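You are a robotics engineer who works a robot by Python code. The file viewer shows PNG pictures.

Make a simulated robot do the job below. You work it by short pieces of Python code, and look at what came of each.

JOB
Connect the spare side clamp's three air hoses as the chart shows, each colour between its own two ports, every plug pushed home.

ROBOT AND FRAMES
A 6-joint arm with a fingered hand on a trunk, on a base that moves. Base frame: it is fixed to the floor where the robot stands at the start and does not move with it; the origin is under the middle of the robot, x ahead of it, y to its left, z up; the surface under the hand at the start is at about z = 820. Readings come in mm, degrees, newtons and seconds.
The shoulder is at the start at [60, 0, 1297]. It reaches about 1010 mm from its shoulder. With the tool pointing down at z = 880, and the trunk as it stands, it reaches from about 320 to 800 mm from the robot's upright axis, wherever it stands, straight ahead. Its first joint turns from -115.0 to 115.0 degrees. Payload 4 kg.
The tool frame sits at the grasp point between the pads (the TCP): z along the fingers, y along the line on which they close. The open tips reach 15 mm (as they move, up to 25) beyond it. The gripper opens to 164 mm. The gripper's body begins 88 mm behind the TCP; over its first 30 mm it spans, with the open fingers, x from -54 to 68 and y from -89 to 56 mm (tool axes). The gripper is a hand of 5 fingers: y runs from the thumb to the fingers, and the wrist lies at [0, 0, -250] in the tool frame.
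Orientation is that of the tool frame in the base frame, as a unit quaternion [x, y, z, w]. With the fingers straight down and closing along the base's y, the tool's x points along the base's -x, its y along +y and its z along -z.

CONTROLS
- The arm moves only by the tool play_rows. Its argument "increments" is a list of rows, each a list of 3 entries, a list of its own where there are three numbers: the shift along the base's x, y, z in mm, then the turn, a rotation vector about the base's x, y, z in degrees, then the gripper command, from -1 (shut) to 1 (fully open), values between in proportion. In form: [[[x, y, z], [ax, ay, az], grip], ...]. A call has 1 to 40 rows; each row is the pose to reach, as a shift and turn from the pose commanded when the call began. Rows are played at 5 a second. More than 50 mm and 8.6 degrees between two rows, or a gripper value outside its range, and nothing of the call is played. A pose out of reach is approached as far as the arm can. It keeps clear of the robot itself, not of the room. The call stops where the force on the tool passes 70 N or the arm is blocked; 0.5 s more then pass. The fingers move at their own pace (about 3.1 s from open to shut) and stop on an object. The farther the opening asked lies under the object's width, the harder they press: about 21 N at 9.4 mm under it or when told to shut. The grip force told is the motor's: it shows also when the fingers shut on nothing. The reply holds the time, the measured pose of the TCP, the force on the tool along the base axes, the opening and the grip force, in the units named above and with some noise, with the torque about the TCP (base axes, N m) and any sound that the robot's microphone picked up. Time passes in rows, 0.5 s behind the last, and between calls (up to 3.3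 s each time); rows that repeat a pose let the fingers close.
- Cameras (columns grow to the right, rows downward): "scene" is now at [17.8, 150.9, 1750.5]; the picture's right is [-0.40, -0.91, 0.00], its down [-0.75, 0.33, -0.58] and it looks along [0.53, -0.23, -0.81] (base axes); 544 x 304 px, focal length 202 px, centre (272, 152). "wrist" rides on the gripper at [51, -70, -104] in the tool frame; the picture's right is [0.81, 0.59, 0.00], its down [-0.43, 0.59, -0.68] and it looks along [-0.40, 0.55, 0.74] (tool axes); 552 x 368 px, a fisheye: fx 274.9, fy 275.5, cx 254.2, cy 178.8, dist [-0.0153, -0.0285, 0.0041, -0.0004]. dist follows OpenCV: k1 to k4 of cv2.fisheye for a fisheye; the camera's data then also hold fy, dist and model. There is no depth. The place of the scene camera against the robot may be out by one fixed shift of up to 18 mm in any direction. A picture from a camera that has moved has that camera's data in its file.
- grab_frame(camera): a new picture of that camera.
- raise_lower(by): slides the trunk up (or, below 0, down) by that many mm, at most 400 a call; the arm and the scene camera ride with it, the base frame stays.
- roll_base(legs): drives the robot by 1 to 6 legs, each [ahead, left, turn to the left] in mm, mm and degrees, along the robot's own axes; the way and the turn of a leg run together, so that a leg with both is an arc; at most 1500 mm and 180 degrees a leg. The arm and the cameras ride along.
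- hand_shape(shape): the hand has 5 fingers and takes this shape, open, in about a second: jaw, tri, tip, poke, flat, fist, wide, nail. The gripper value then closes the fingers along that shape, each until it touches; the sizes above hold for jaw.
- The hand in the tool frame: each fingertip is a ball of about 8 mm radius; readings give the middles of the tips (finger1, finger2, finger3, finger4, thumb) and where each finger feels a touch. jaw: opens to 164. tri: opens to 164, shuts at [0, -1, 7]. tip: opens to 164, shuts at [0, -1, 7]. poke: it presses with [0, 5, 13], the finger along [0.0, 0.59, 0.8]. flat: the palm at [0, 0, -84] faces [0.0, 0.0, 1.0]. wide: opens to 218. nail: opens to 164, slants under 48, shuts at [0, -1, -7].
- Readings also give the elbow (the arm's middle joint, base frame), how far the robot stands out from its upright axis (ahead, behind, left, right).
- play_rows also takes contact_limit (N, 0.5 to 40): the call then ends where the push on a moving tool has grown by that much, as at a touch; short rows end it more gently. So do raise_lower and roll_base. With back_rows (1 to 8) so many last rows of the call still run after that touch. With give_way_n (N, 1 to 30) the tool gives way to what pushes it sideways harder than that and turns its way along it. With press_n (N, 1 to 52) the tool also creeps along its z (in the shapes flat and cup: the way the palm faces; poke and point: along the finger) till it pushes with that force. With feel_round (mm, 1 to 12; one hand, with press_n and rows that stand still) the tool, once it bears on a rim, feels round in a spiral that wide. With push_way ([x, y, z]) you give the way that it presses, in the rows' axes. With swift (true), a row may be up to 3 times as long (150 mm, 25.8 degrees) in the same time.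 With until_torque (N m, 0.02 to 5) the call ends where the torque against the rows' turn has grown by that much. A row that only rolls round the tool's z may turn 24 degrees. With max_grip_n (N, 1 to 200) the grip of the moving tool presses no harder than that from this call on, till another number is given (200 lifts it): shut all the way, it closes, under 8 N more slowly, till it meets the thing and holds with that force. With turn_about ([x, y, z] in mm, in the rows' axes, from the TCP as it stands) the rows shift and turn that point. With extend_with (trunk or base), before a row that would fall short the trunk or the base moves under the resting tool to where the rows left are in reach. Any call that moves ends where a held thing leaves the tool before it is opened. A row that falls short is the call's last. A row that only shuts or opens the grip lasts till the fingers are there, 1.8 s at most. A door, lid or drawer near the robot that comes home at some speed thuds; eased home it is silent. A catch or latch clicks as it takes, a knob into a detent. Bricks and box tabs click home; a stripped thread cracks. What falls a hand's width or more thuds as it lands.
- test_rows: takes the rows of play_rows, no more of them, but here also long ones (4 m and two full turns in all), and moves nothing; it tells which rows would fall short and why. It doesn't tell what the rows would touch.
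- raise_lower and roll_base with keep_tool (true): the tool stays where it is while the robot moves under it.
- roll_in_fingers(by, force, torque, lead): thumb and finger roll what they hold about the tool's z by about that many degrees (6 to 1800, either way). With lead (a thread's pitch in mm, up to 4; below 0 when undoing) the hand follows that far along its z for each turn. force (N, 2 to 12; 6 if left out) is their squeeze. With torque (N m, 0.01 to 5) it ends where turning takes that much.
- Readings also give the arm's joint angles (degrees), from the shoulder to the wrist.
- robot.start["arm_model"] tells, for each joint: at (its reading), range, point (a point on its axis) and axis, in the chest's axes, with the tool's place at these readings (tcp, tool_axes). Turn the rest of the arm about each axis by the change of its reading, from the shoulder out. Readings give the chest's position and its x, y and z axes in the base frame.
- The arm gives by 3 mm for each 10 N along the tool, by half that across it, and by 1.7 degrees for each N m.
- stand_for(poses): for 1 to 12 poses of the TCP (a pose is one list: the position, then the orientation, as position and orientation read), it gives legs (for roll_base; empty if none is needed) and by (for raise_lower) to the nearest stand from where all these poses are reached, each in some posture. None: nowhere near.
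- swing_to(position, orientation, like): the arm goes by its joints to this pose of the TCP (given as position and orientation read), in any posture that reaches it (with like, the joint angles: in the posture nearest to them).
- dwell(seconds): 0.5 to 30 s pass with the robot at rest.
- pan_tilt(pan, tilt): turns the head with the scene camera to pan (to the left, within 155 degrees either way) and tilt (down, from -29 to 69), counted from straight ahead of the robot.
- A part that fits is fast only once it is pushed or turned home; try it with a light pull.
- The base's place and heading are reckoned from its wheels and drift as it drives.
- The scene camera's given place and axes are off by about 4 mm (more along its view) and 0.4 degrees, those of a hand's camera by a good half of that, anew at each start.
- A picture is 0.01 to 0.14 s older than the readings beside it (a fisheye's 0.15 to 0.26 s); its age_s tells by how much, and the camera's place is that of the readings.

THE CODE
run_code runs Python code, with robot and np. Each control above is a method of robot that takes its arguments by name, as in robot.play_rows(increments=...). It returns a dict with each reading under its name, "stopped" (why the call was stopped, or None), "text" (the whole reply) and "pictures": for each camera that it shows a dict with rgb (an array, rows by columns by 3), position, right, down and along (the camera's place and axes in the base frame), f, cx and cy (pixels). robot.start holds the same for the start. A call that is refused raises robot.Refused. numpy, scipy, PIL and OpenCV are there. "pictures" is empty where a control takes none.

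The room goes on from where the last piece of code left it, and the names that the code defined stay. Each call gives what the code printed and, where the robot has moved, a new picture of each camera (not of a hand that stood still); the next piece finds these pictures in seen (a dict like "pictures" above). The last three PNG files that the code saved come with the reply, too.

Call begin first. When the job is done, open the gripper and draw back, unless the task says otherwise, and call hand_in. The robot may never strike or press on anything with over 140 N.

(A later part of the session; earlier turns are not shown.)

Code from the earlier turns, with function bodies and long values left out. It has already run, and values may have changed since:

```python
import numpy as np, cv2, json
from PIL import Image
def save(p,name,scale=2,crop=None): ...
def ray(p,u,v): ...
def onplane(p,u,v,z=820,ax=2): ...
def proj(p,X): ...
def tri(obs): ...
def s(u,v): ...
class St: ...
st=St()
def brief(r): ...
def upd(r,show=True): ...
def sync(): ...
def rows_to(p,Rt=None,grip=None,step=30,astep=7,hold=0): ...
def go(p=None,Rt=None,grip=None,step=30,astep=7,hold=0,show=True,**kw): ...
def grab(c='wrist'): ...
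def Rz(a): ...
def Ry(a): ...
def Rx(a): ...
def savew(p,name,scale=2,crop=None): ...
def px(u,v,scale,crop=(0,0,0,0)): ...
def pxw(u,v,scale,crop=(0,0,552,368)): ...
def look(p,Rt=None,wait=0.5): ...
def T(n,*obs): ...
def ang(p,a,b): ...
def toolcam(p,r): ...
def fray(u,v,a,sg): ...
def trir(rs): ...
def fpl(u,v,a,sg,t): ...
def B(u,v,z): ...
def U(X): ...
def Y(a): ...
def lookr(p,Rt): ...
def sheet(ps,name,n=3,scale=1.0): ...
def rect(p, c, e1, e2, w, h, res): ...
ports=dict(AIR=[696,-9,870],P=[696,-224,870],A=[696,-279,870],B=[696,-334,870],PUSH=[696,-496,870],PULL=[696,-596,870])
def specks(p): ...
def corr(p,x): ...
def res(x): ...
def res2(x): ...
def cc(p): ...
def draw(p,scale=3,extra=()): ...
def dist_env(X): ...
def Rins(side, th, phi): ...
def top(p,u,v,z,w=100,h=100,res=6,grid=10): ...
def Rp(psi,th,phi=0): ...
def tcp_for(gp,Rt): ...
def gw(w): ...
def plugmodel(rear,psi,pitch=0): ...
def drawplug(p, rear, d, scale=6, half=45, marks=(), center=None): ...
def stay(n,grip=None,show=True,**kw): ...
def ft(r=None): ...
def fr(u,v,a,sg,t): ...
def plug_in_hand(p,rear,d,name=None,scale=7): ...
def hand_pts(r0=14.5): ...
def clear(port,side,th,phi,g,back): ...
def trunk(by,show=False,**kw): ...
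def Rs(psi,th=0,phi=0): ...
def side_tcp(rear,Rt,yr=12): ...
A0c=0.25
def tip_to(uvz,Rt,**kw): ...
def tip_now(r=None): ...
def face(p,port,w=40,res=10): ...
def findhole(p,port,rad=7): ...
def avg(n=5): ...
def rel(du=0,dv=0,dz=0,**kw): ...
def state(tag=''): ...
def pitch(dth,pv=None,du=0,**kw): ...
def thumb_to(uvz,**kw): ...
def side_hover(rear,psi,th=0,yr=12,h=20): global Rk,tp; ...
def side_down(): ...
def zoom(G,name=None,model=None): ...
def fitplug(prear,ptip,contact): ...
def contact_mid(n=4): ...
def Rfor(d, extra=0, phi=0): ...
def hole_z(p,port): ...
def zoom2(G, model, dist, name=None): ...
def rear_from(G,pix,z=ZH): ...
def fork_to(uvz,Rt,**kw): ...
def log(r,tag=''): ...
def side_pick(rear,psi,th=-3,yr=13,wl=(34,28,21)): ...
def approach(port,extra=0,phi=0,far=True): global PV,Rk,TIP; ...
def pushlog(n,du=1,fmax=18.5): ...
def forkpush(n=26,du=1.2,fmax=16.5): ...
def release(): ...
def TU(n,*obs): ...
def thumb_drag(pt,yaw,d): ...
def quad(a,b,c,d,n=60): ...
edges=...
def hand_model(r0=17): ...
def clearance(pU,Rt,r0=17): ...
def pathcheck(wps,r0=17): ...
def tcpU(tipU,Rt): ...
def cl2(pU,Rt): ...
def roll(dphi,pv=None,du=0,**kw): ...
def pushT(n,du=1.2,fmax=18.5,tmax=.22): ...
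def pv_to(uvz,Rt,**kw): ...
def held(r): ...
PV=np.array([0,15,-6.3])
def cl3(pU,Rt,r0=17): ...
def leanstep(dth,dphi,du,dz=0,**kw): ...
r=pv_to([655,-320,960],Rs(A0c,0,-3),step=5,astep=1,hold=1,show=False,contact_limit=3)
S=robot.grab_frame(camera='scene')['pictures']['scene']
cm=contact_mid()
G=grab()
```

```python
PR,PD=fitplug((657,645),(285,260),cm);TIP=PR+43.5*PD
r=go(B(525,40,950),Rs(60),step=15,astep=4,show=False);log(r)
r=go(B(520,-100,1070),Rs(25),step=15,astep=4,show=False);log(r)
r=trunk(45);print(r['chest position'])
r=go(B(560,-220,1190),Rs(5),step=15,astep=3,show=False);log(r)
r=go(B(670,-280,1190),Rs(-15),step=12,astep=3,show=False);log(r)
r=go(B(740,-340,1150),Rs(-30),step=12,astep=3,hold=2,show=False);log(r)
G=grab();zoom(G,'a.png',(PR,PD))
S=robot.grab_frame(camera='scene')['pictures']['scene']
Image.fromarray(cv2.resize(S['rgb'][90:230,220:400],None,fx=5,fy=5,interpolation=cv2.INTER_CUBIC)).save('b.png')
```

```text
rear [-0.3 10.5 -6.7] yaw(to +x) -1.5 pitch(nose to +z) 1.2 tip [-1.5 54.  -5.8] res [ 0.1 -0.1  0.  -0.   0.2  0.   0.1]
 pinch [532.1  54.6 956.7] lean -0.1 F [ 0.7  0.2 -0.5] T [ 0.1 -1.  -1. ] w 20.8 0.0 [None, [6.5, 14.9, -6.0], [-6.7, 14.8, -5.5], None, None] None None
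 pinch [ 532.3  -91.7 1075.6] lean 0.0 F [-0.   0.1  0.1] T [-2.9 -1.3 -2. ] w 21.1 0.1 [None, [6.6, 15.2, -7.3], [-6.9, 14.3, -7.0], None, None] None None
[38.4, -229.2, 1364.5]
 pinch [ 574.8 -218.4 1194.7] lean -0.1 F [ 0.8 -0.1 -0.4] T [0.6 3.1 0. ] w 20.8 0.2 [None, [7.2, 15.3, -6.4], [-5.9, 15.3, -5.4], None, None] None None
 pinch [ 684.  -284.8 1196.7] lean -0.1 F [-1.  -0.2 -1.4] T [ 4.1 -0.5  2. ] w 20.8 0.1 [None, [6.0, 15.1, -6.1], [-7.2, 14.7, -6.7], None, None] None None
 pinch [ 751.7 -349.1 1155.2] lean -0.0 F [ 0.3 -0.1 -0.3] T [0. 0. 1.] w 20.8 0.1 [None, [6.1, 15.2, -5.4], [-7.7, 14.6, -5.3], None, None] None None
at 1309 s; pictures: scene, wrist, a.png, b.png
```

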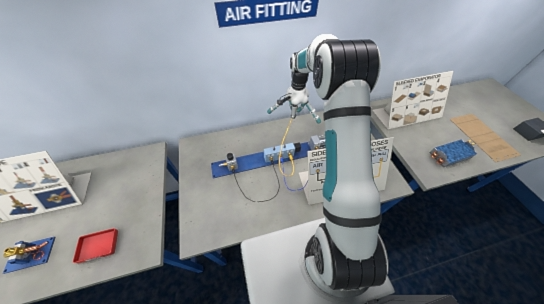

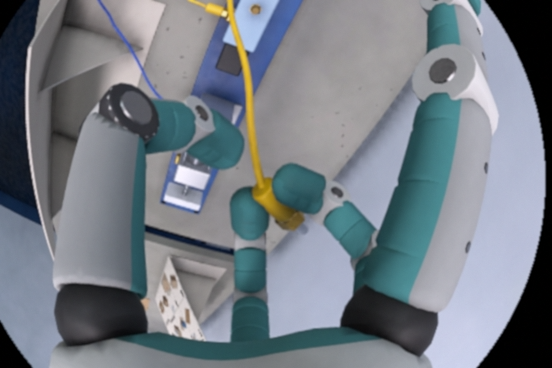

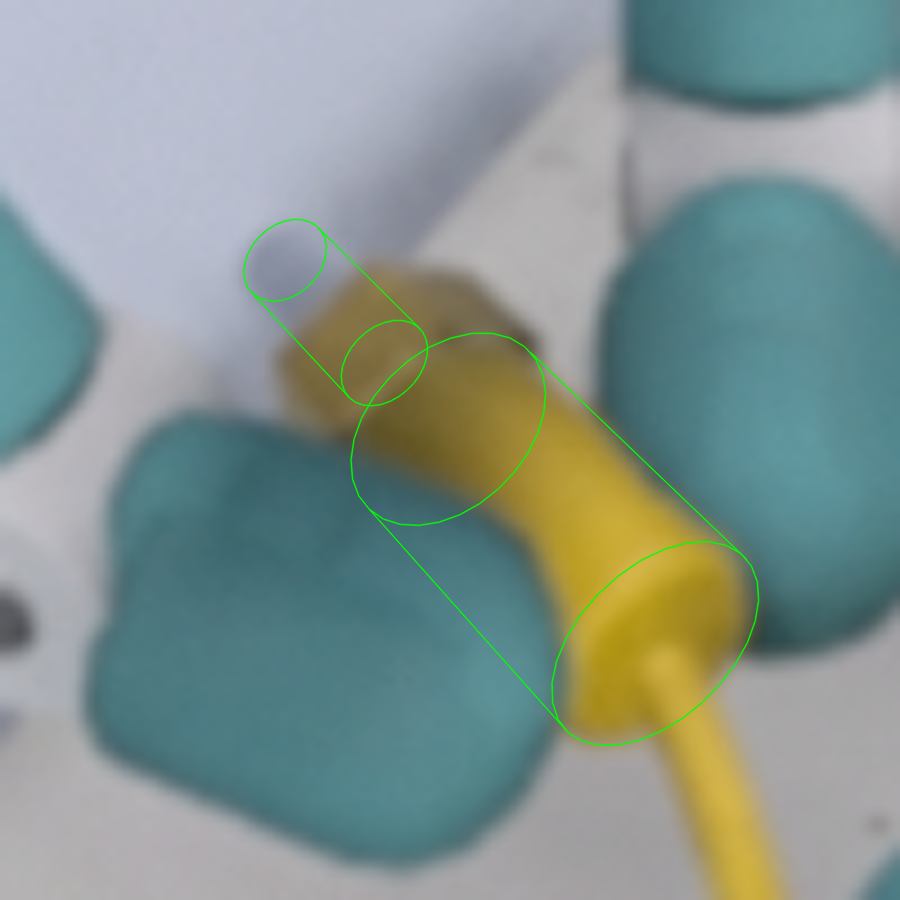

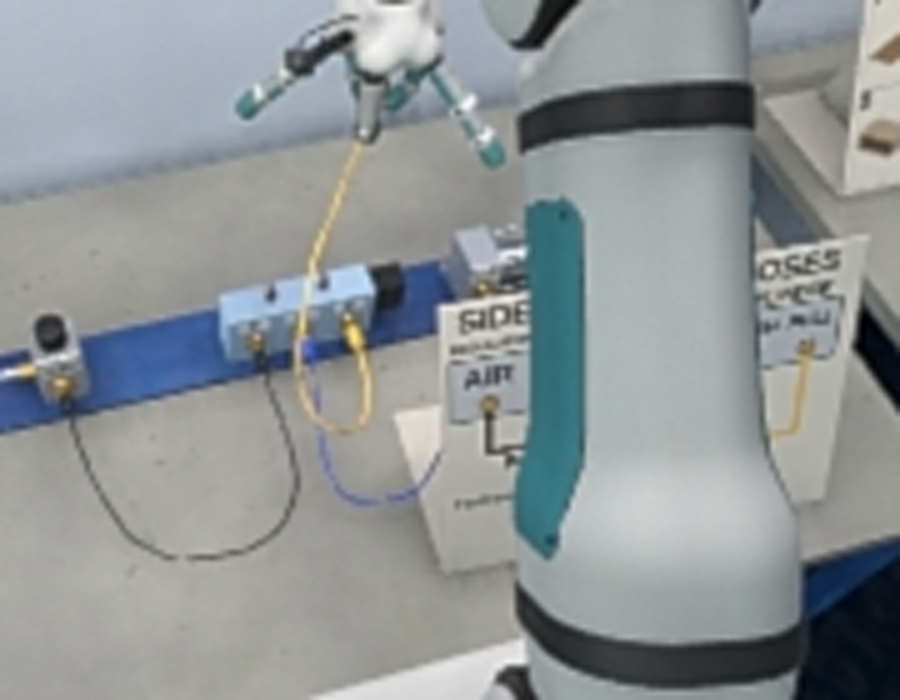

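```python
ports['PULL']=np.array([699.3,-592.7,869.5]);P=ports['PULL']
Rk=Rfor(PD,0,6);Rl=Rfor(PD,-9,6)
wps=[((745,-480,1080),Rs(-30)),((725,-585,1000),Rs(-20,0,4)),(tcpU(P+[15,0,68],Rl),Rl),(tcpU(P+[-10,0,50],Rl),Rl),(tcpU(P+[-18,0,22],Rl),Rl),(tcpU(P+[-22,0,0],Rk),Rk)]
pathcheck(wps)
for du in(-20,4,13.5):
  for phi in(6,3,0):
    print(du,phi,[cl3(tcpU(P+[du,0,0],Rfor(PD,ex,phi)),Rfor(PD,ex,phi)) for ex in(0,5,10)])
for p_,q_ in wps[:3]:
    r=go(B(*p_),q_,step=10,astep=3,hold=1,show=False);log(r)
print(r['joint angles'],U(r['elbow']))
G=grab();Image.fromarray(draw(G,2,edges)).save('a.png')
S=robot.grab_frame(camera='scene')['pictures']['scene']
Image.fromarray(cv2.resize(S['rgb'][90:230,240:420],None,fx=5,fy=5,interpolation=cv2.INTER_CUBIC)).save('b.png')
```

```text
[ 745 -480 1080] (100, np.str_('f4e')) (158, np.str_('f1'), 'cyl')
[ 725 -585 1000] (95, 'cam') (80, np.str_('f4'), 'pad')
[ 660. -593.  939.] (26, 'cam') (29, np.str_('f3'), 'c2')
[ 635. -593.  921.] (12, 'cam') (28, np.str_('f3'), 'c2')
[ 627. -593.  893.] (12, 'cam') (22, np.str_('f3'), 'c2')
[ 623. -592.  863.] (19, 'cam') (18, np.str_('f4'), 'table')
-20 6 ['cam 21 wr 21 f4c 20 | f2 26.8 f3 26.6 f1 36 f4 17', 'cam 19 wr 1 f4c 18 | f2 29.3 f3 29.0 f1 28 f4 10', 'cam 18 wr -18 f4c 15 | f2 31.8 f3 31.3 f1 21 f4 4']
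-20 3 ['cam 21 wr 21 f4c 23 | f2 27.4 f3 25.9 f1 31 f4 22', 'cam 20 wr 1 f4c 20 | f2 29.9 f3 28.4 f1 24 f4 15', 'cam 19 wr -19 f4c 18 | f2 32.3 f3 30.8 f1 17 f4 8']
-20 0 ['cam 22 wr 20 f4c 27 | f2 28.0 f3 25.3 f1 26 f4 26', 'cam 21 wr 0 f4c 23 | f2 30.5 f3 27.8 f1 19 f4 20', 'cam 20 wr -20 f4c 20 | f2 32.9 f3 30.3 f1 12 f4 13']
4 6 ['cam 41 wr 45 f4c 41 | f2 4.8 f3 8.2 f1 36 f4 17', 'cam 40 wr 25 f4c 38 | f2 7.4 f3 9.7 f1 28 f4 10', 'cam 39 wr 4 f4c 35 | f2 10.0 f3 11.2 f1 21 f4 4']
4 3 ['cam 42 wr 45 f4c 43 | f2 4.8 f3 7.2 f1 31 f4 22', 'cam 41 wr 25 f4c 41 | f2 7.5 f3 8.7 f1 24 f4 15', 'cam 40 wr 4 f4c 38 | f2 10.0 f3 10.4 f1 17 f4 8']
4 0 ['cam 43 wr 44 f4c 45 | f2 4.8 f3 6.0 f1 26 f4 26', 'cam 42 wr 24 f4c 43 | f2 7.5 f3 7.6 f1 19 f4 20', 'cam 41 wr 3 f4c 41 | f2 10.0 f3 9.4 f1 12 f4 13']
13.5 6 ['cam 50 wr 55 f4c 50 | f2 -4.6 f3 2.1 f1 36 f4 17', 'cam 48 wr 35 f4c 46 | f2 -2.1 f3 3.0 f1 28 f4 10', 'cam 47 wr 14 f4c 44 | f2 0.5 f3 4.0 f1 21 f4 4']
13.5 3 ['cam 51 wr 54 f4c 51 | f2 -4.7 f3 1.4 f1 31 f4 22', 'cam 49 wr 34 f4c 49 | f2 -2.0 f3 2.4 f1 24 f4 15', 'cam 48 wr 13 f4c 46 | f2 0.5 f3 3.5 f1 17 f4 8']
13.5 0 ['cam 52 wr 53 f4c 53 | f2 -4.7 f3 0.6 f1 26 f4 26', 'cam 50 wr 33 f4c 52 | f2 -2.0 f3 1.7 f1 19 f4 20', 'cam 49 wr 12 f4c 49 | f2 0.5 f3 2.8 f1 12 f4 13']
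 pinch [ 757.2 -487.7 1085. ] lean -0.0 F [-0.4 -0.2  0.4] T [2.9 1.3 2. ] w 21.3 0.0 [None, [5.8, 15.4, -6.8], [-5.3, 15.2, -6.9], None, None] None None
 pinch [ 737.9 -591.1 1004.3] lean 1.1 F [0.  0.  0.3] T [ 2.   0.2 -1. ] w 21.1 0.0 [None, [5.9, 15.1, -5.6], [-6.0, 14.8, -6.2], None, None] None None
 pinch [ 675.1 -594.2  941.3] lean -8.1 F [-0.2  0.1 -0.1] T [0. 0. 0.] w 20.8 0.1 [None, [6.6, 14.9, -6.0], [-5.6, 15.2, -6.3], None, None] None None
[35.1, 77.0, 0.0, 51.7, 0.6, 61.5, -37.1] [ 414.3 -424.  1406.1]
at 1320 s; pictures: scene, wrist, a.png, b.png
```

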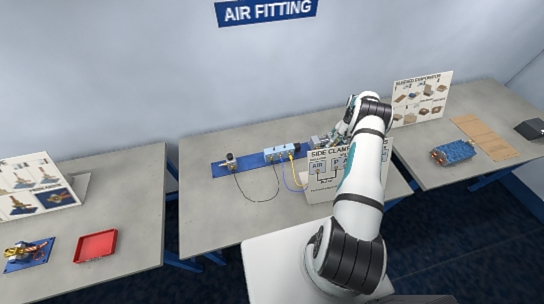

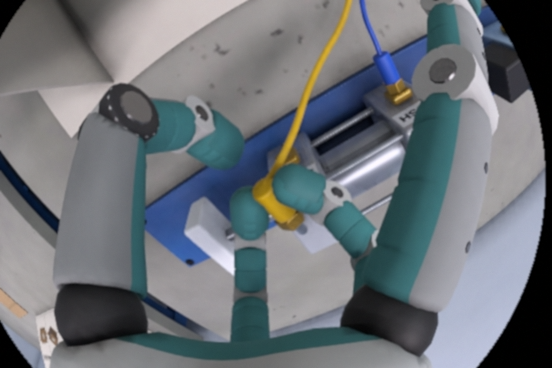

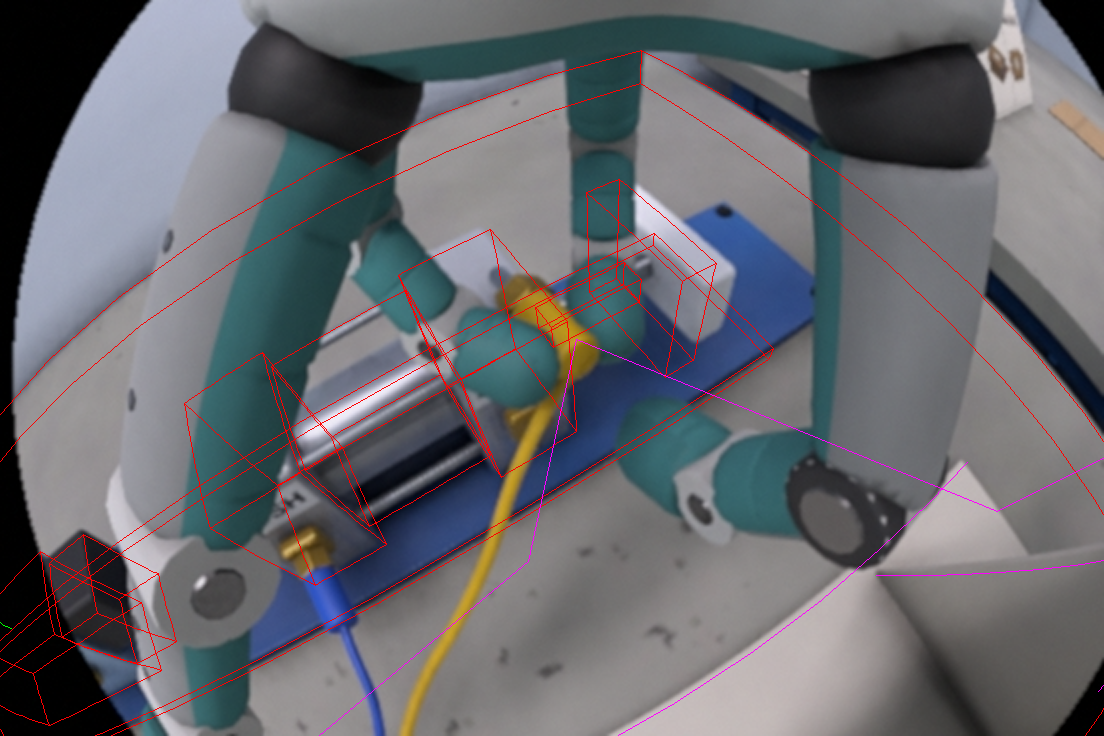

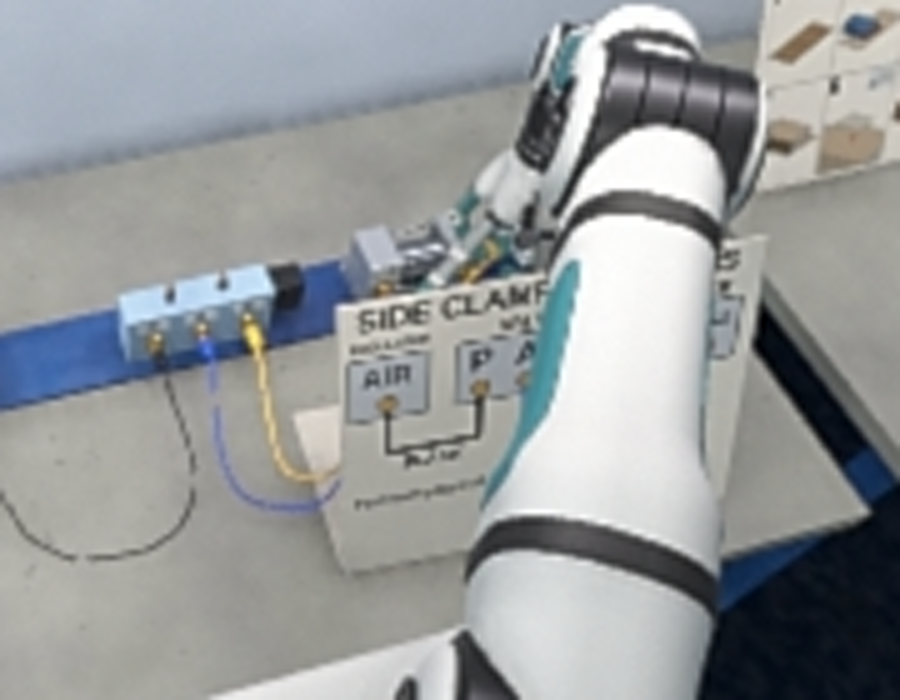

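```python
for p_,q_ in wps[3:]:
    r=go(B(*p_),q_,step=5,astep=2,hold=1,show=False,contact_limit=4);log(r)
    if r['stopped']: break
cm=contact_mid();print(cm)
G=grab();zoom(G,'a.png',(PR,PD));Image.fromarray(face(G,'PULL',60,8)).save('b.png')
print(hole_z(G,'PULL'),st.r['joint angles'],U(st.r['elbow']))
```

```text
pinch [ 650.9 -594.4  923.7] lean -8.0 F [-0.6 -0.3  0.4] T [1.5 4.2 0. ] w 20.6 0.1 [None, [6.3, 14.4, -5.9], [-5.6, 15.1, -6.4], None, None] None None
 pinch [ 641.  -594.2  896.8] lean -8.0 F [-1.1  0.7  0.8] T [-4.2  1.5  0. ] w 20.6 0.0 [None, [5.8, 15.8, -6.0], [-6.5, 14.8, -5.7], None, None] None None
 pinch [ 637.6 -593.5  868.5] lean 1.0 F [-0.3 -0.  -0.7] T [ 0.9  1.1 -4. ] w 21.3 0.2 [None, [6.1, 14.8, -6.3], [-6.3, 15.1, -6.3], None, None] None None
[ 0.3 15.2 -5.9]
[ 698.7 -590.8  870.8] [38.8, 77.0, 0.0, 65.2, 8.2, 41.0, -46.4] [ 394.9 -446.2 1407.8]
at 1327 s; pictures: scene, wrist, a.png, b.png
```

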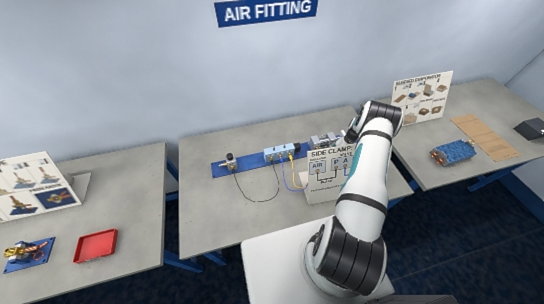

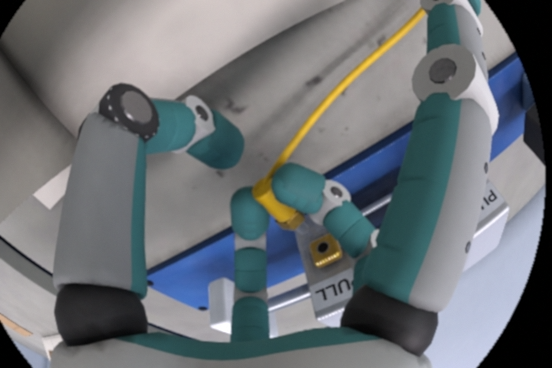

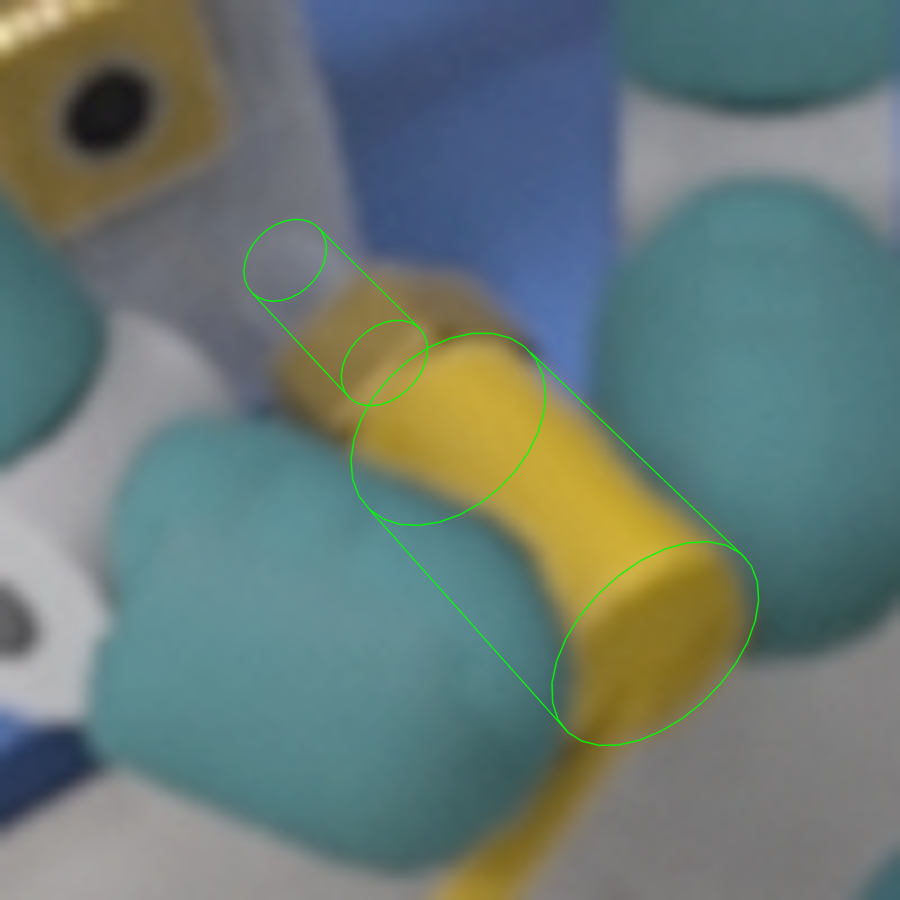

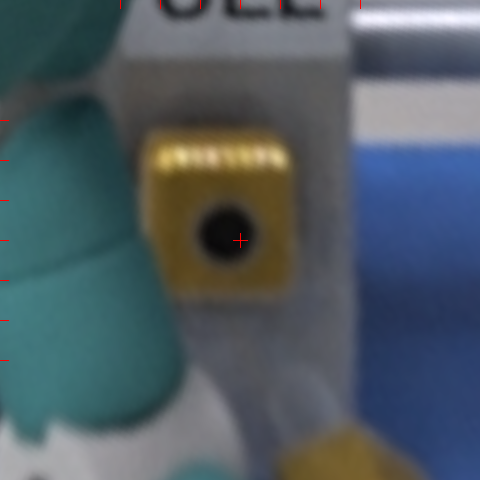

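```python
PR,PD=fitplug((652,645),(287,263),cm);TIP=PR+43.5*PD;Rk=Rfor(PD,0,6)
p_,q_,f_=avg(3);st.p,st.R=p_,q_
P=ports['PULL']=np.array([699.7,-591,869.8])
tip_to(P+[-15,0,0],Rk,step=3,astep=1,hold=3,show=False);e1=hole_z(grab(),'PULL');print(e1);state()
tip_to(P+[-4.5,0,0],Rk,step=3,hold=3,show=False);state()
zoom2(grab(),(PR,PD),4.5,'a.png');
```

```text
rear [-0.2 10.9 -6.4] yaw(to +x) -2.0 pitch(nose to +z) 1.6 tip [-1.7 54.4 -5.2] res [ 0.2 -0.2  0.  -0.   1.   0.   0.5]
[ 697.5 -590.3  870.8]
 tip [ 684.6 -591.2  869. ] F [-0.2 -0.1 -0.3] touch [None, [6.3, 15.3, -6.2], [-6.2, 15.2, -6.1], None, None]
 tip [ 694.8 -592.   869.4] F [ 0.1  0.1 -0.2] touch [None, [5.2, 15.4, -5.8], [-5.7, 15.2, -6.3], None, None]
at 1335 s; pictures: scene, wrist, a.png
```

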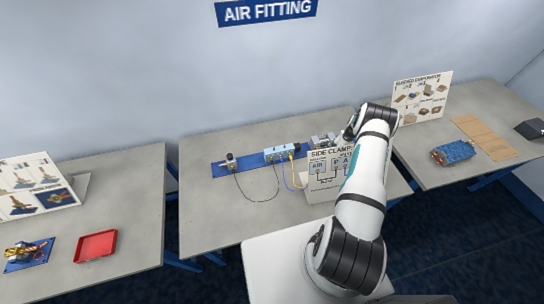

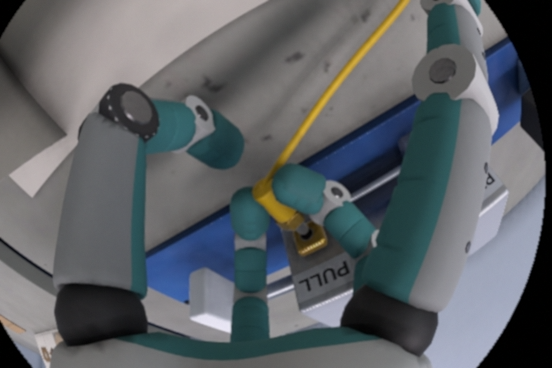

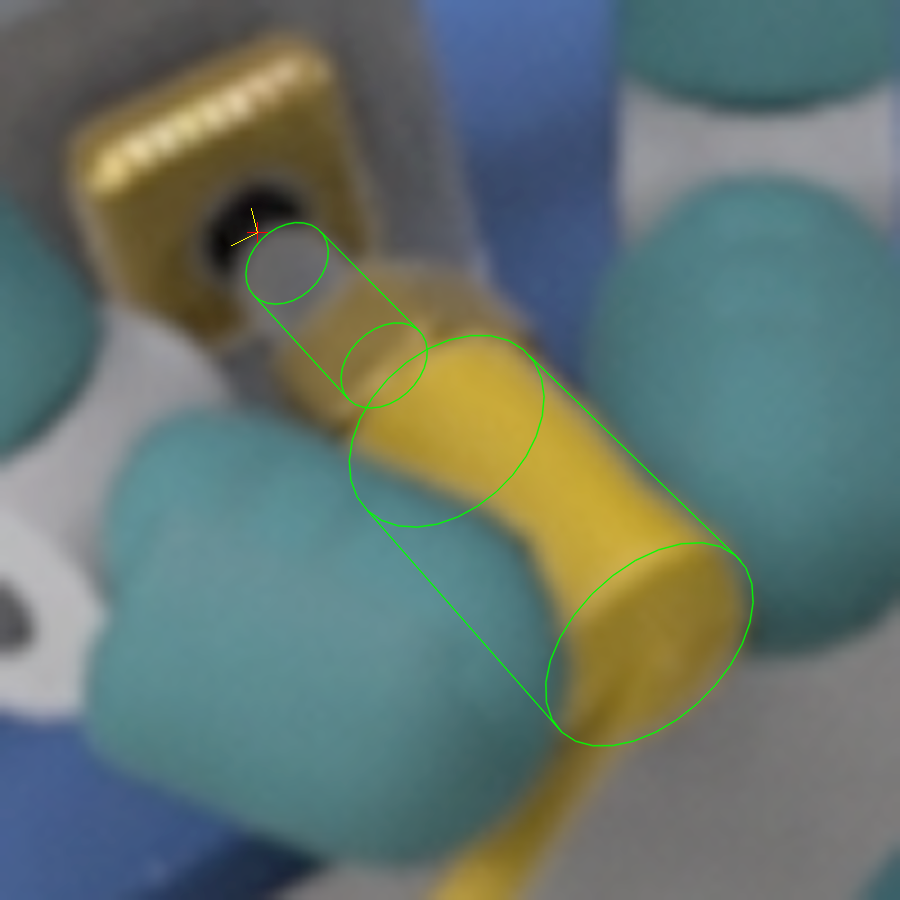

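```python
r=rel(16,0,-0.2,step=1,contact_limit=3.5,show=False);log(r);state()
zoom(grab(),'a.png');
```

```text
pinch [ 663.9 -589.5  868.6] lean 1.9 F [-0.7 -1.7  0.4] T [ 0.2 -2.  -4. ] w 20.7 0.0 [None, [6.2, 15.2, -5.4], [-6.3, 15.1, -5.2], None, None] None stopped in row 12: the force on the tool changed by as much as was asked; the commanded pose now lies on the row's line, as far along as the tool got
 tip [ 704.1 -591.9  869.5] F [-0.9 -0.3 -0.1] touch [None, [6.1, 15.4, -6.1], [-6.1, 15.7, -6.1], None, None]
at 1339 s; pictures: scene, wrist, a.png
```

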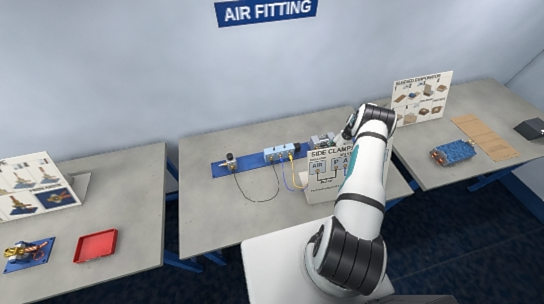

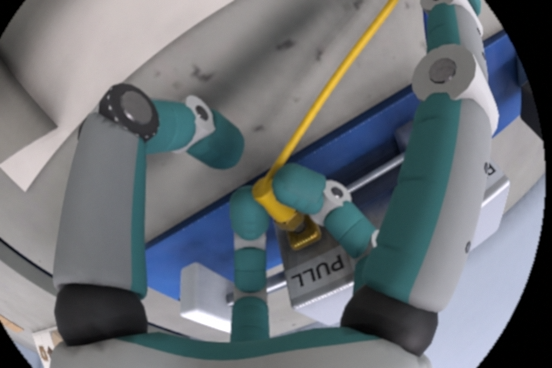

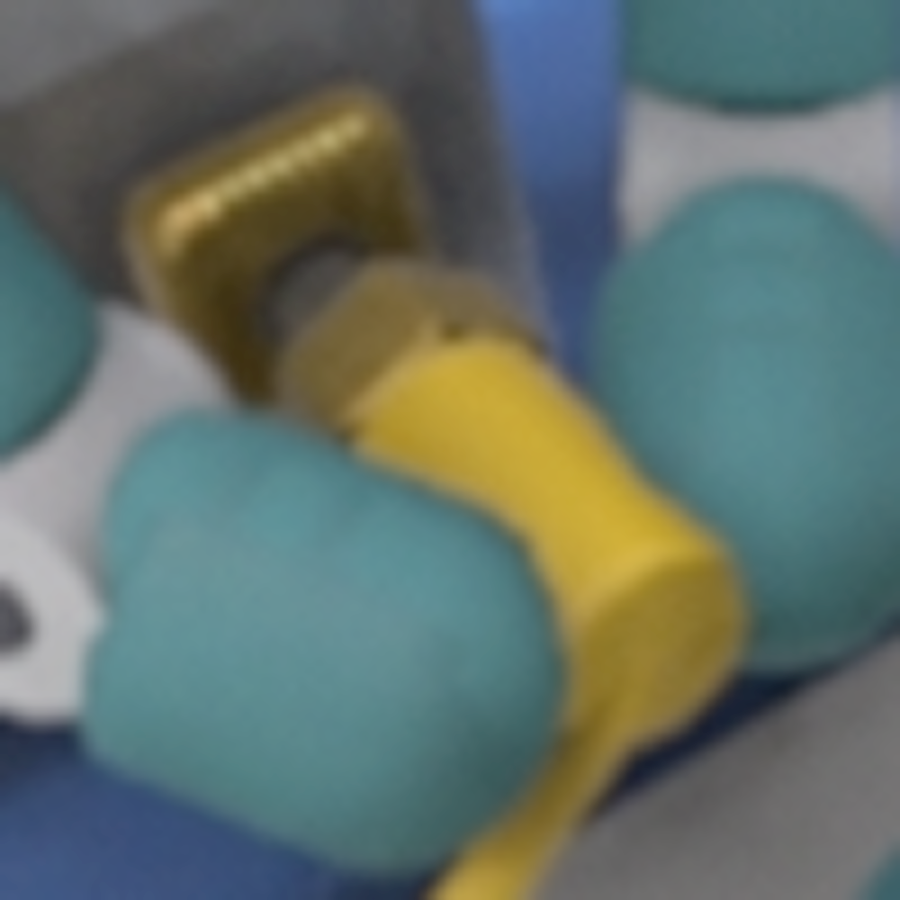

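```python
r=rel(0,-0.4,0.5,hold=1,show=False)
pushT(3,1.0,6,.15)
r=leanstep(3.5,0,0.8,0.3);log(r)
pushT(3,1.0,10,.15)
r=leanstep(3,0,0.5,0.3);log(r);print(cl3(U(st.r['position']),st.R))
pushT(4,1.0,12,.15);state()
zoom(grab(),'a.png');
```

```text
0 pinch [ 664.9 -591.5  869.7] lean 1.9 F [-3.1 -0.3 -1. ] T [ 3.7  2.5 -4. ] w 20.7 0.0 [None, [6.8, 15.3, -6.4], [-5.4, 14.8, -6.6], None, None] None None
1 pinch [ 665.6 -590.6  868.5] lean 1.8 F [-4.5 -0.9 -0.4] T [ 3.1 -0.6 -6. ] w 20.8 0.2 [None, [6.5, 14.3, -6.4], [-5.2, 15.2, -6.8], None, None] None None
2 pinch [ 666.  -590.6  868.7] lean 1.8 F [-4.9 -0.6 -0.3] T [ 4.2 -1.5 -3. ] w 20.6 0.1 [None, [6.1, 14.8, -6.3], [-5.4, 14.9, -6.8], None, None] None None
 pinch [ 666.8 -590.2  868. ] lean 5.0 F [-3.1 -0.9 -1.2] T [-1.6  4.8 -6. ] w 21.0 0.2 [None, [6.3, 15.2, -6.3], [-5.2, 15.3, -6.0], None, None] None None
0 pinch [ 667.  -590.6  868. ] lean 4.9 F [-4.6 -0.9 -1. ] T [3.7 2.5 0. ] w 21.0 0.0 [None, [6.4, 15.2, -6.0], [-5.4, 14.8, -5.7], None, None] None None
1 pinch [ 667.8 -590.2  869.2] lean 4.9 F [-5.8 -1.  -1.3] T [ 0.  0. -1.] w 21.0 0.2 [None, [5.3, 14.9, -5.4], [-5.6, 14.5, -6.5], None, None] None None
2 pinch [ 668.7 -590.7  869.2] lean 4.9 F [-7.1 -0.9 -0.5] T [-2.  -0.2 -6. ] w 20.9 0.1 [None, [5.4, 15.1, -6.3], [-6.5, 15.0, -6.7], None, None] None None
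 pinch [ 668.8 -589.6  868.9] lean 7.8 F [-8.4 -0.5 -0.5] T [ 0.9  1.1 -3. ] w 20.1 0.0 [None, [6.2, 14.4, -6.0], [-6.5, 14.6, -6.8], None, None] None None
cam 40 wr 21 f4c 44 | f2 5.9 f3 5.1 f1 30 f4 12
0 pinch [ 668.7 -589.6  868.8] lean 7.8 F [-8.7 -0.7 -0.2] T [ 0.2 -2.  -5. ] w 20.4 0.1 [None, [6.2, 14.8, -5.8], [-5.7, 15.9, -6.4], None, None] None None
1 pinch [ 669.6 -590.9  867.6] lean 7.8 F [-10.2  -0.8  -0.8] T [ 1.6 -4.8  0. ] w 20.6 0.0 [None, [5.5, 14.2, -5.4], [-6.0, 15.3, -6.2], None, None] None None
2 pinch [ 670.  -590.7  869.9] lean 7.8 F [-11.6  -0.5  -0.9] T [-0.6 -3.1  1. ] w 20.6 0.1 [None, [5.8, 13.6, -5.5], [-6.1, 14.2, -5.8], None, None] None None
3 pinch [ 670.6 -590.1  869.8] lean 7.8 F [-12.5  -0.7  -1.2] T [ 1.8 -6.8 -4. ] w 20.7 0.0 [None, [6.2, 13.8, -5.5], [-6.7, 13.8, -6.1], None, None] None None
 tip [ 709.7 -590.4  874.1] F [-12.7  -0.7  -1. ] touch [None, [5.8, 14.0, -5.9], [-6.6, 15.1, -7.2], None, None]
at 1351 s; pictures: scene, wrist, a.png
```

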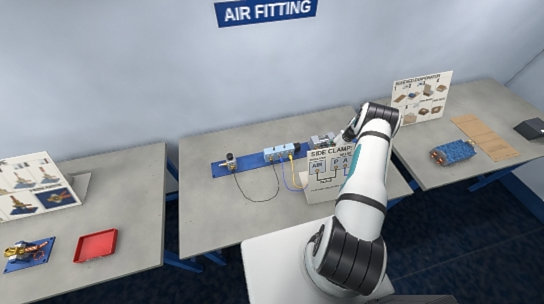

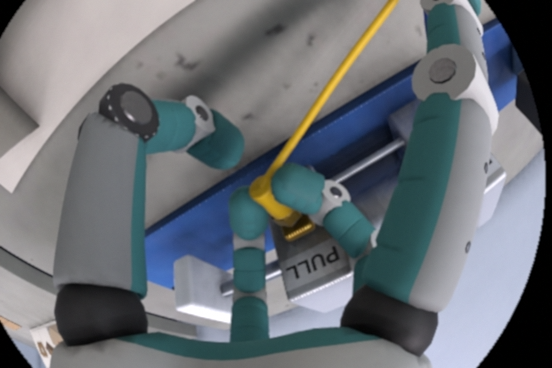

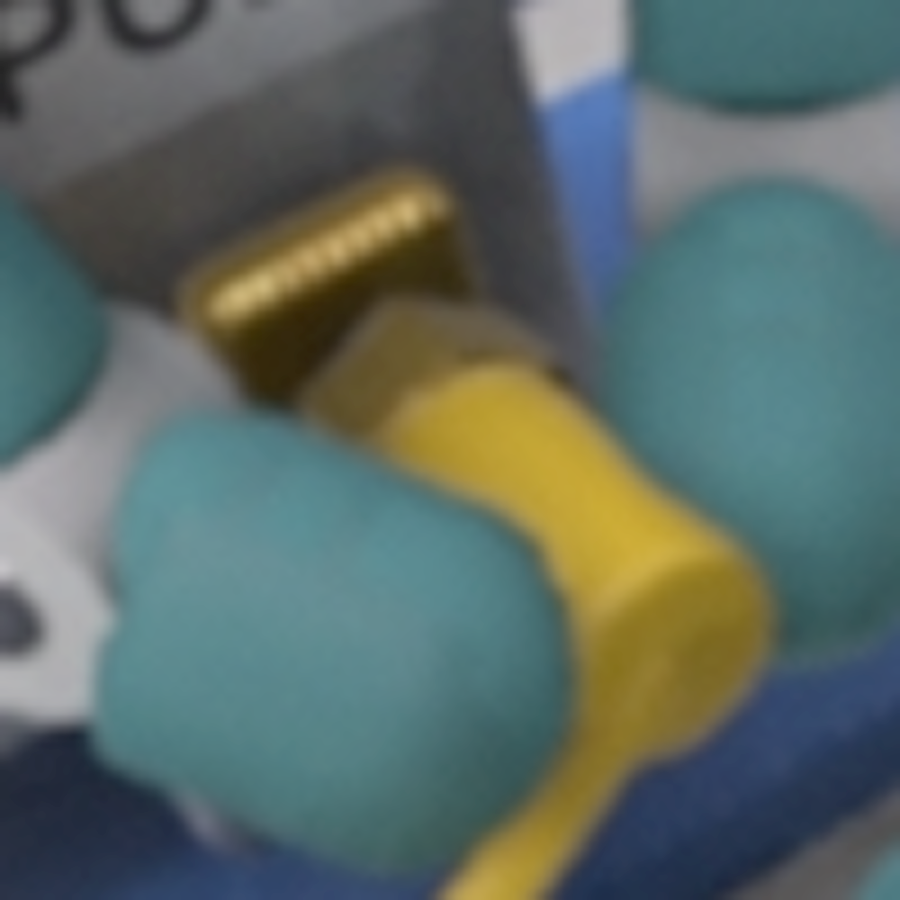

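```python
r=leanstep(2.5,1,0.5,0.2);log(r);print(cl3(U(st.r['position']),st.R))
r=rel(0,-0.4,0,hold=1,show=False)
sn=pushT(7,1.2,17,.22);print(sn);state();print(cl3(U(st.r['position']),st.R))
zoom(grab(),'a.png');
```

```text
pinch [ 671.3 -590.3  869. ] lean 10.4 F [-13.4  -0.7  -0.3] T [ 1.8 -6.8 -9. ] w 20.8 0.1 [None, [6.0, 14.3, -5.8], [-7.4, 15.0, -6.8], None, None] None None
cam 40 wr 13 f4c 45 | f2 5.8 f3 4.8 f1 30 f4 9
0 pinch [ 672.1 -591.6  869.4] lean 10.4 F [-12.5  -0.5  -0.2] T [ 1.2 -1.9 -3. ] w 20.9 0.0 [None, [6.6, 14.7, -5.9], [-6.5, 15.7, -7.3], None, None] snap None
1 pinch [ 673.9 -590.7  869.1] lean 10.4 F [-12.3  -0.5  -0.3] T [ 1.8 -6.8 -1. ] w 20.8 0.1 [None, [6.0, 14.8, -6.2], [-6.4, 15.0, -5.4], None, None] None None
2 pinch [ 675.  -590.3  868.2] lean 10.6 F [-14.8  -1.3   0.7] T [-0.1 -8.1 -8. ] w 20.8 0.0 [None, [5.8, 14.7, -5.7], [-6.8, 14.4, -6.9], None, None] None None
3 pinch [ 675.3 -590.5  868.2] lean 10.6 F [-15.4  -0.1   1.1] T [ 1.2 -9.9 -2. ] w 20.8 0.1 [None, [6.6, 14.8, -5.6], [-7.0, 15.7, -7.6], None, None] None None
4 pinch [ 673.4 -590.1  870.1] lean 10.4 F [-17.1  -0.5  -0. ] T [ -0.7 -11.2  -5. ] w 20.5 0.1 [None, [5.7, 14.1, -6.3], [-7.3, 14.3, -6.9], None, None] None None
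True
 tip [ 712.5 -590.4  876.4] F [-16.8  -1.    0.3] touch [None, [5.5, 13.7, -6.4], [-6.9, 13.7, -6.9], None, None]
cam 42 wr 18 f4c 48 | f2 3.8 f3 2.7 f1 31 f4 10
at 1358 s; pictures: scene, wrist, a.png
```

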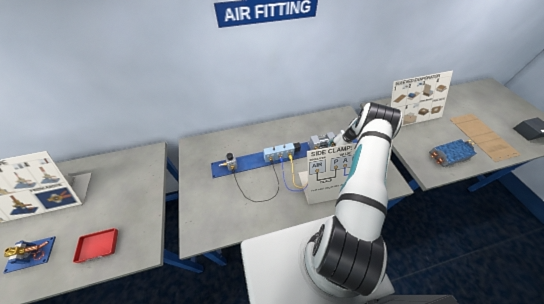

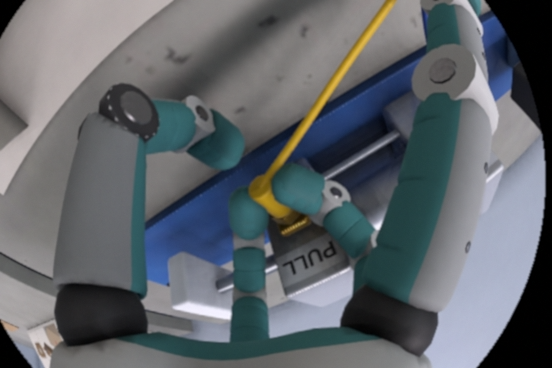

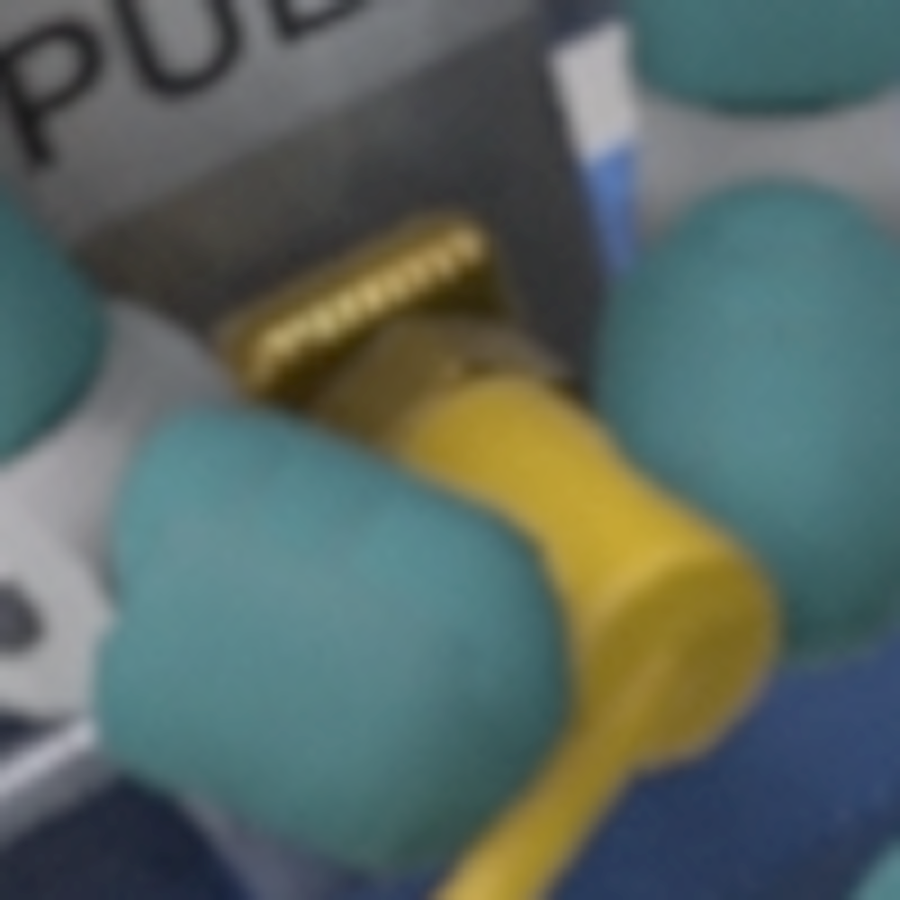

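```python
ok=release();print(ok)
p_,q_,f_=avg(3);print(U(p_+q_.apply(PV)),f_,st.r.get('touch'),cl3(U(p_),q_,30));st.p,st.R=p_,q_
zoom(grab(),'a.png');
```

```text
ease pinch [ 673.  -590.5  870.1] lean 10.6 F [-12.2  -0.9   0.9] T [ 1.8 -6.8 -7. ] w 21.3 0.0 [None, [5.6, 15.9, -6.3], [-6.3, 16.6, -6.9], None, None] None None
ease pinch [ 671.1 -591.2  869.3] lean 10.5 F [-8.1  0.   0.7] T [ 4.1 -0.5 -1. ] w 21.4 0.1 [None, [6.2, 17.1, -4.8], [-7.2, 17.0, -5.9], None, None] None None
ease pinch [ 671.2 -591.7  871. ] lean 10.4 F [-1.9 -0.6 -0.6] T [ 0.8 10.2 -8. ] w 20.8 0.1 [None, [7.5, 16.9, -5.2], [-5.8, 17.2, -4.7], None, None] None None
open pinch [ 672.4 -591.8  869.9] lean 10.4 F [-0.1 -0.7 -2.4] T [ 3.2  7.4 -6. ] w 26.6 0.0 [None, [6.2, 17.2, -7.5], [-5.6, 18.0, -6.9], None, None] None None
open pinch [ 669.6 -590.2  868.8] lean 10.4 F [-3.4 -0.4 -1.8] T [ 1.6  3.2 -6. ] w 34.0 0.1 [None, [7.7, 18.9, -7.2], [-5.8, 19.9, -8.9], None, None] None None
open pinch [ 669.5 -590.3  869.4] lean 10.6 F [-3.3 -1.2  0.4] T [ 0.2 -2.  -2. ] w 41.8 0.1 [None, [6.9, 24.4, -7.7], [-6.4, 27.9, -5.6], None, None] None None
open pinch [ 668.4 -590.3  869.5] lean 10.5 F [-0.   0.2 -0.2] T [ 0.1 -1.  -2. ] w 49.6 0.1 None None None
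True
[ 668.3 -590.4  869.5] [ 0.2  0.1 -0.2] None cam 38 wr 12 f4c 43 | f2 3.9 f3 4.2 f1 30 f4 10
at 1368 s; pictures: scene, wrist, a.png
```

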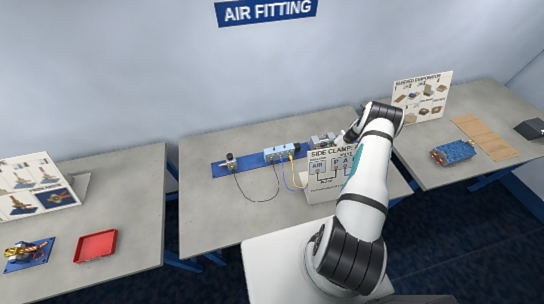

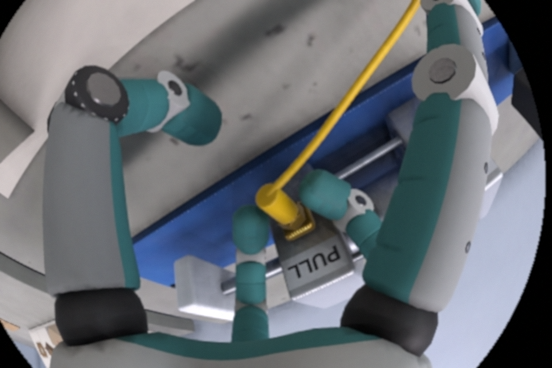

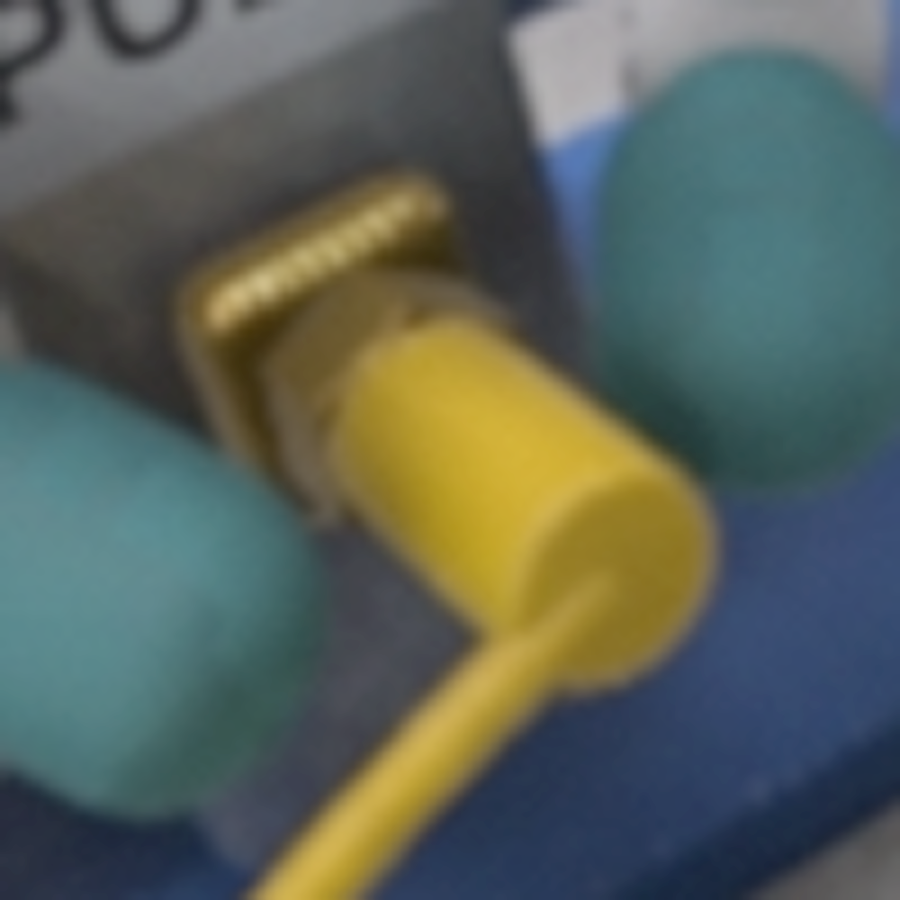

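```python
def pvU(uvz,Rt): return (np.array(uvz,float)-U(Rt.apply(PV)),Rt)
Rl=Rs(A0c,-6,6)
wps=[pvU([662,-590.5,885],Rs(A0c+1,7,6)),pvU([651,-591,905],Rs(A0c,0,6)),pvU([655,-591,928],Rl),pvU([680,-591,952],Rl),((715,-580,1000),Rs(0,0,3))]
pathcheck(wps,30)
for p_,q_ in wps:
    r=go(B(*p_),q_,step=4,astep=1.5,hold=1,show=False,contact_limit=4);log(r)
    if r['stopped']: break
assert not r['stopped']
r=go(B(715,-570,1010),Rs(0),grip=0.8,hold=4,show=False)
go(B(715,-570,1000),Y(-144),show=False)
G=look(B(697,-571,970),Y(-144))
Image.fromarray(top(G,684,-591,870,50,60,12,5)).save('a.png')
```

```text
[ 648. -590.  877.] (12, 'body-250') (4, np.str_('f2'), 'rods')
[ 636. -590.  899.] (15, 'cam') (9, np.str_('f3'), 'c2')
[ 639. -591.  923.] (14, 'cam') (19, np.str_('f3'), 'c2')
[ 664. -591.  947.] (14, 'cam') (23, np.str_('f3'), 'c2')
[ 715 -580 1000] (26, 'cam') (34, np.str_('f3'), 'c2')
 pinch [ 663.1 -589.4  884.7] lean 7.0 F [-0.5  0.4  0.5] T [-2.  -0.2  1. ] w 49.6 0.1 None None None
 pinch [ 652.5 -591.2  904.9] lean 0.1 F [-0.1  0.6  0.1] T [-0.9 -1.1  0. ] w 49.6 0.1 None None None
 pinch [ 656.2 -591.1  926.5] lean -5.7 F [0.2 0.4 0.8] T [0.5 4.1 0. ] w 49.6 0.1 None None None
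 pinch [ 682.  -590.3  951.9] lean -5.7 F [-0.4 -0.1 -0.4] T [-1.7  5.8  0. ] w 49.6 0.0 None None None
 pinch [ 731.9 -578.9 1005.4] lean -0.0 F [0.6 0.8 0.4] T [-1.3 -6.2  1. ] w 49.6 0.1 None None None
at 1384 s; pictures: scene, wrist, a.png
```

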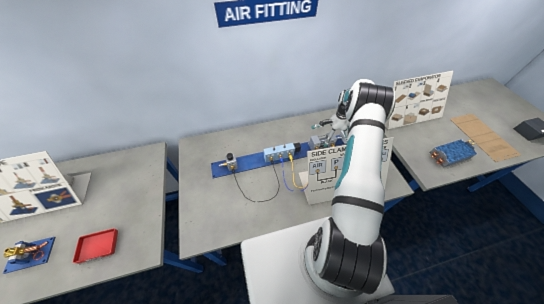

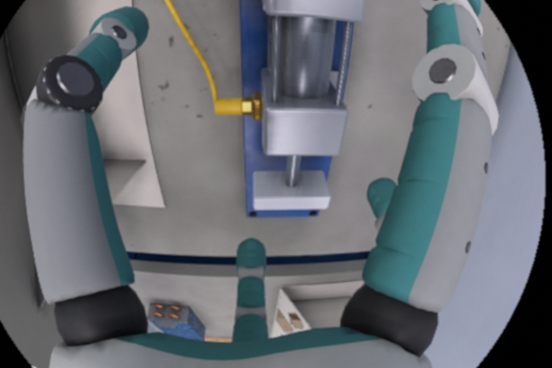

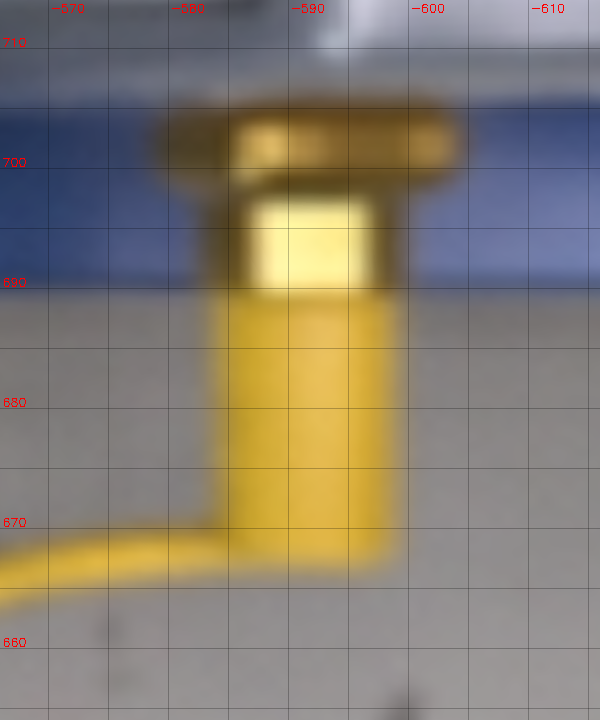

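```python
go(B(700,-520,1010),Y(-144),show=False)
G=look(B(680,-500,1040),Y(-160))
Image.fromarray(top(G,610,-460,855,400,260,2.5,20)).save('a.png')
H2=G
G=look(B(690,-420,1030),Y(160))
H3=G
Image.fromarray(top(G,610,-460,855,400,260,2.5,20)).save('b.png')
print(st.r['joint angles'])
```

```text
[19.1, 51.1, 0.0, 87.0, -0.3, 41.7, 91.2]
at 1388 s; pictures: scene, wrist, a.png, b.png
```

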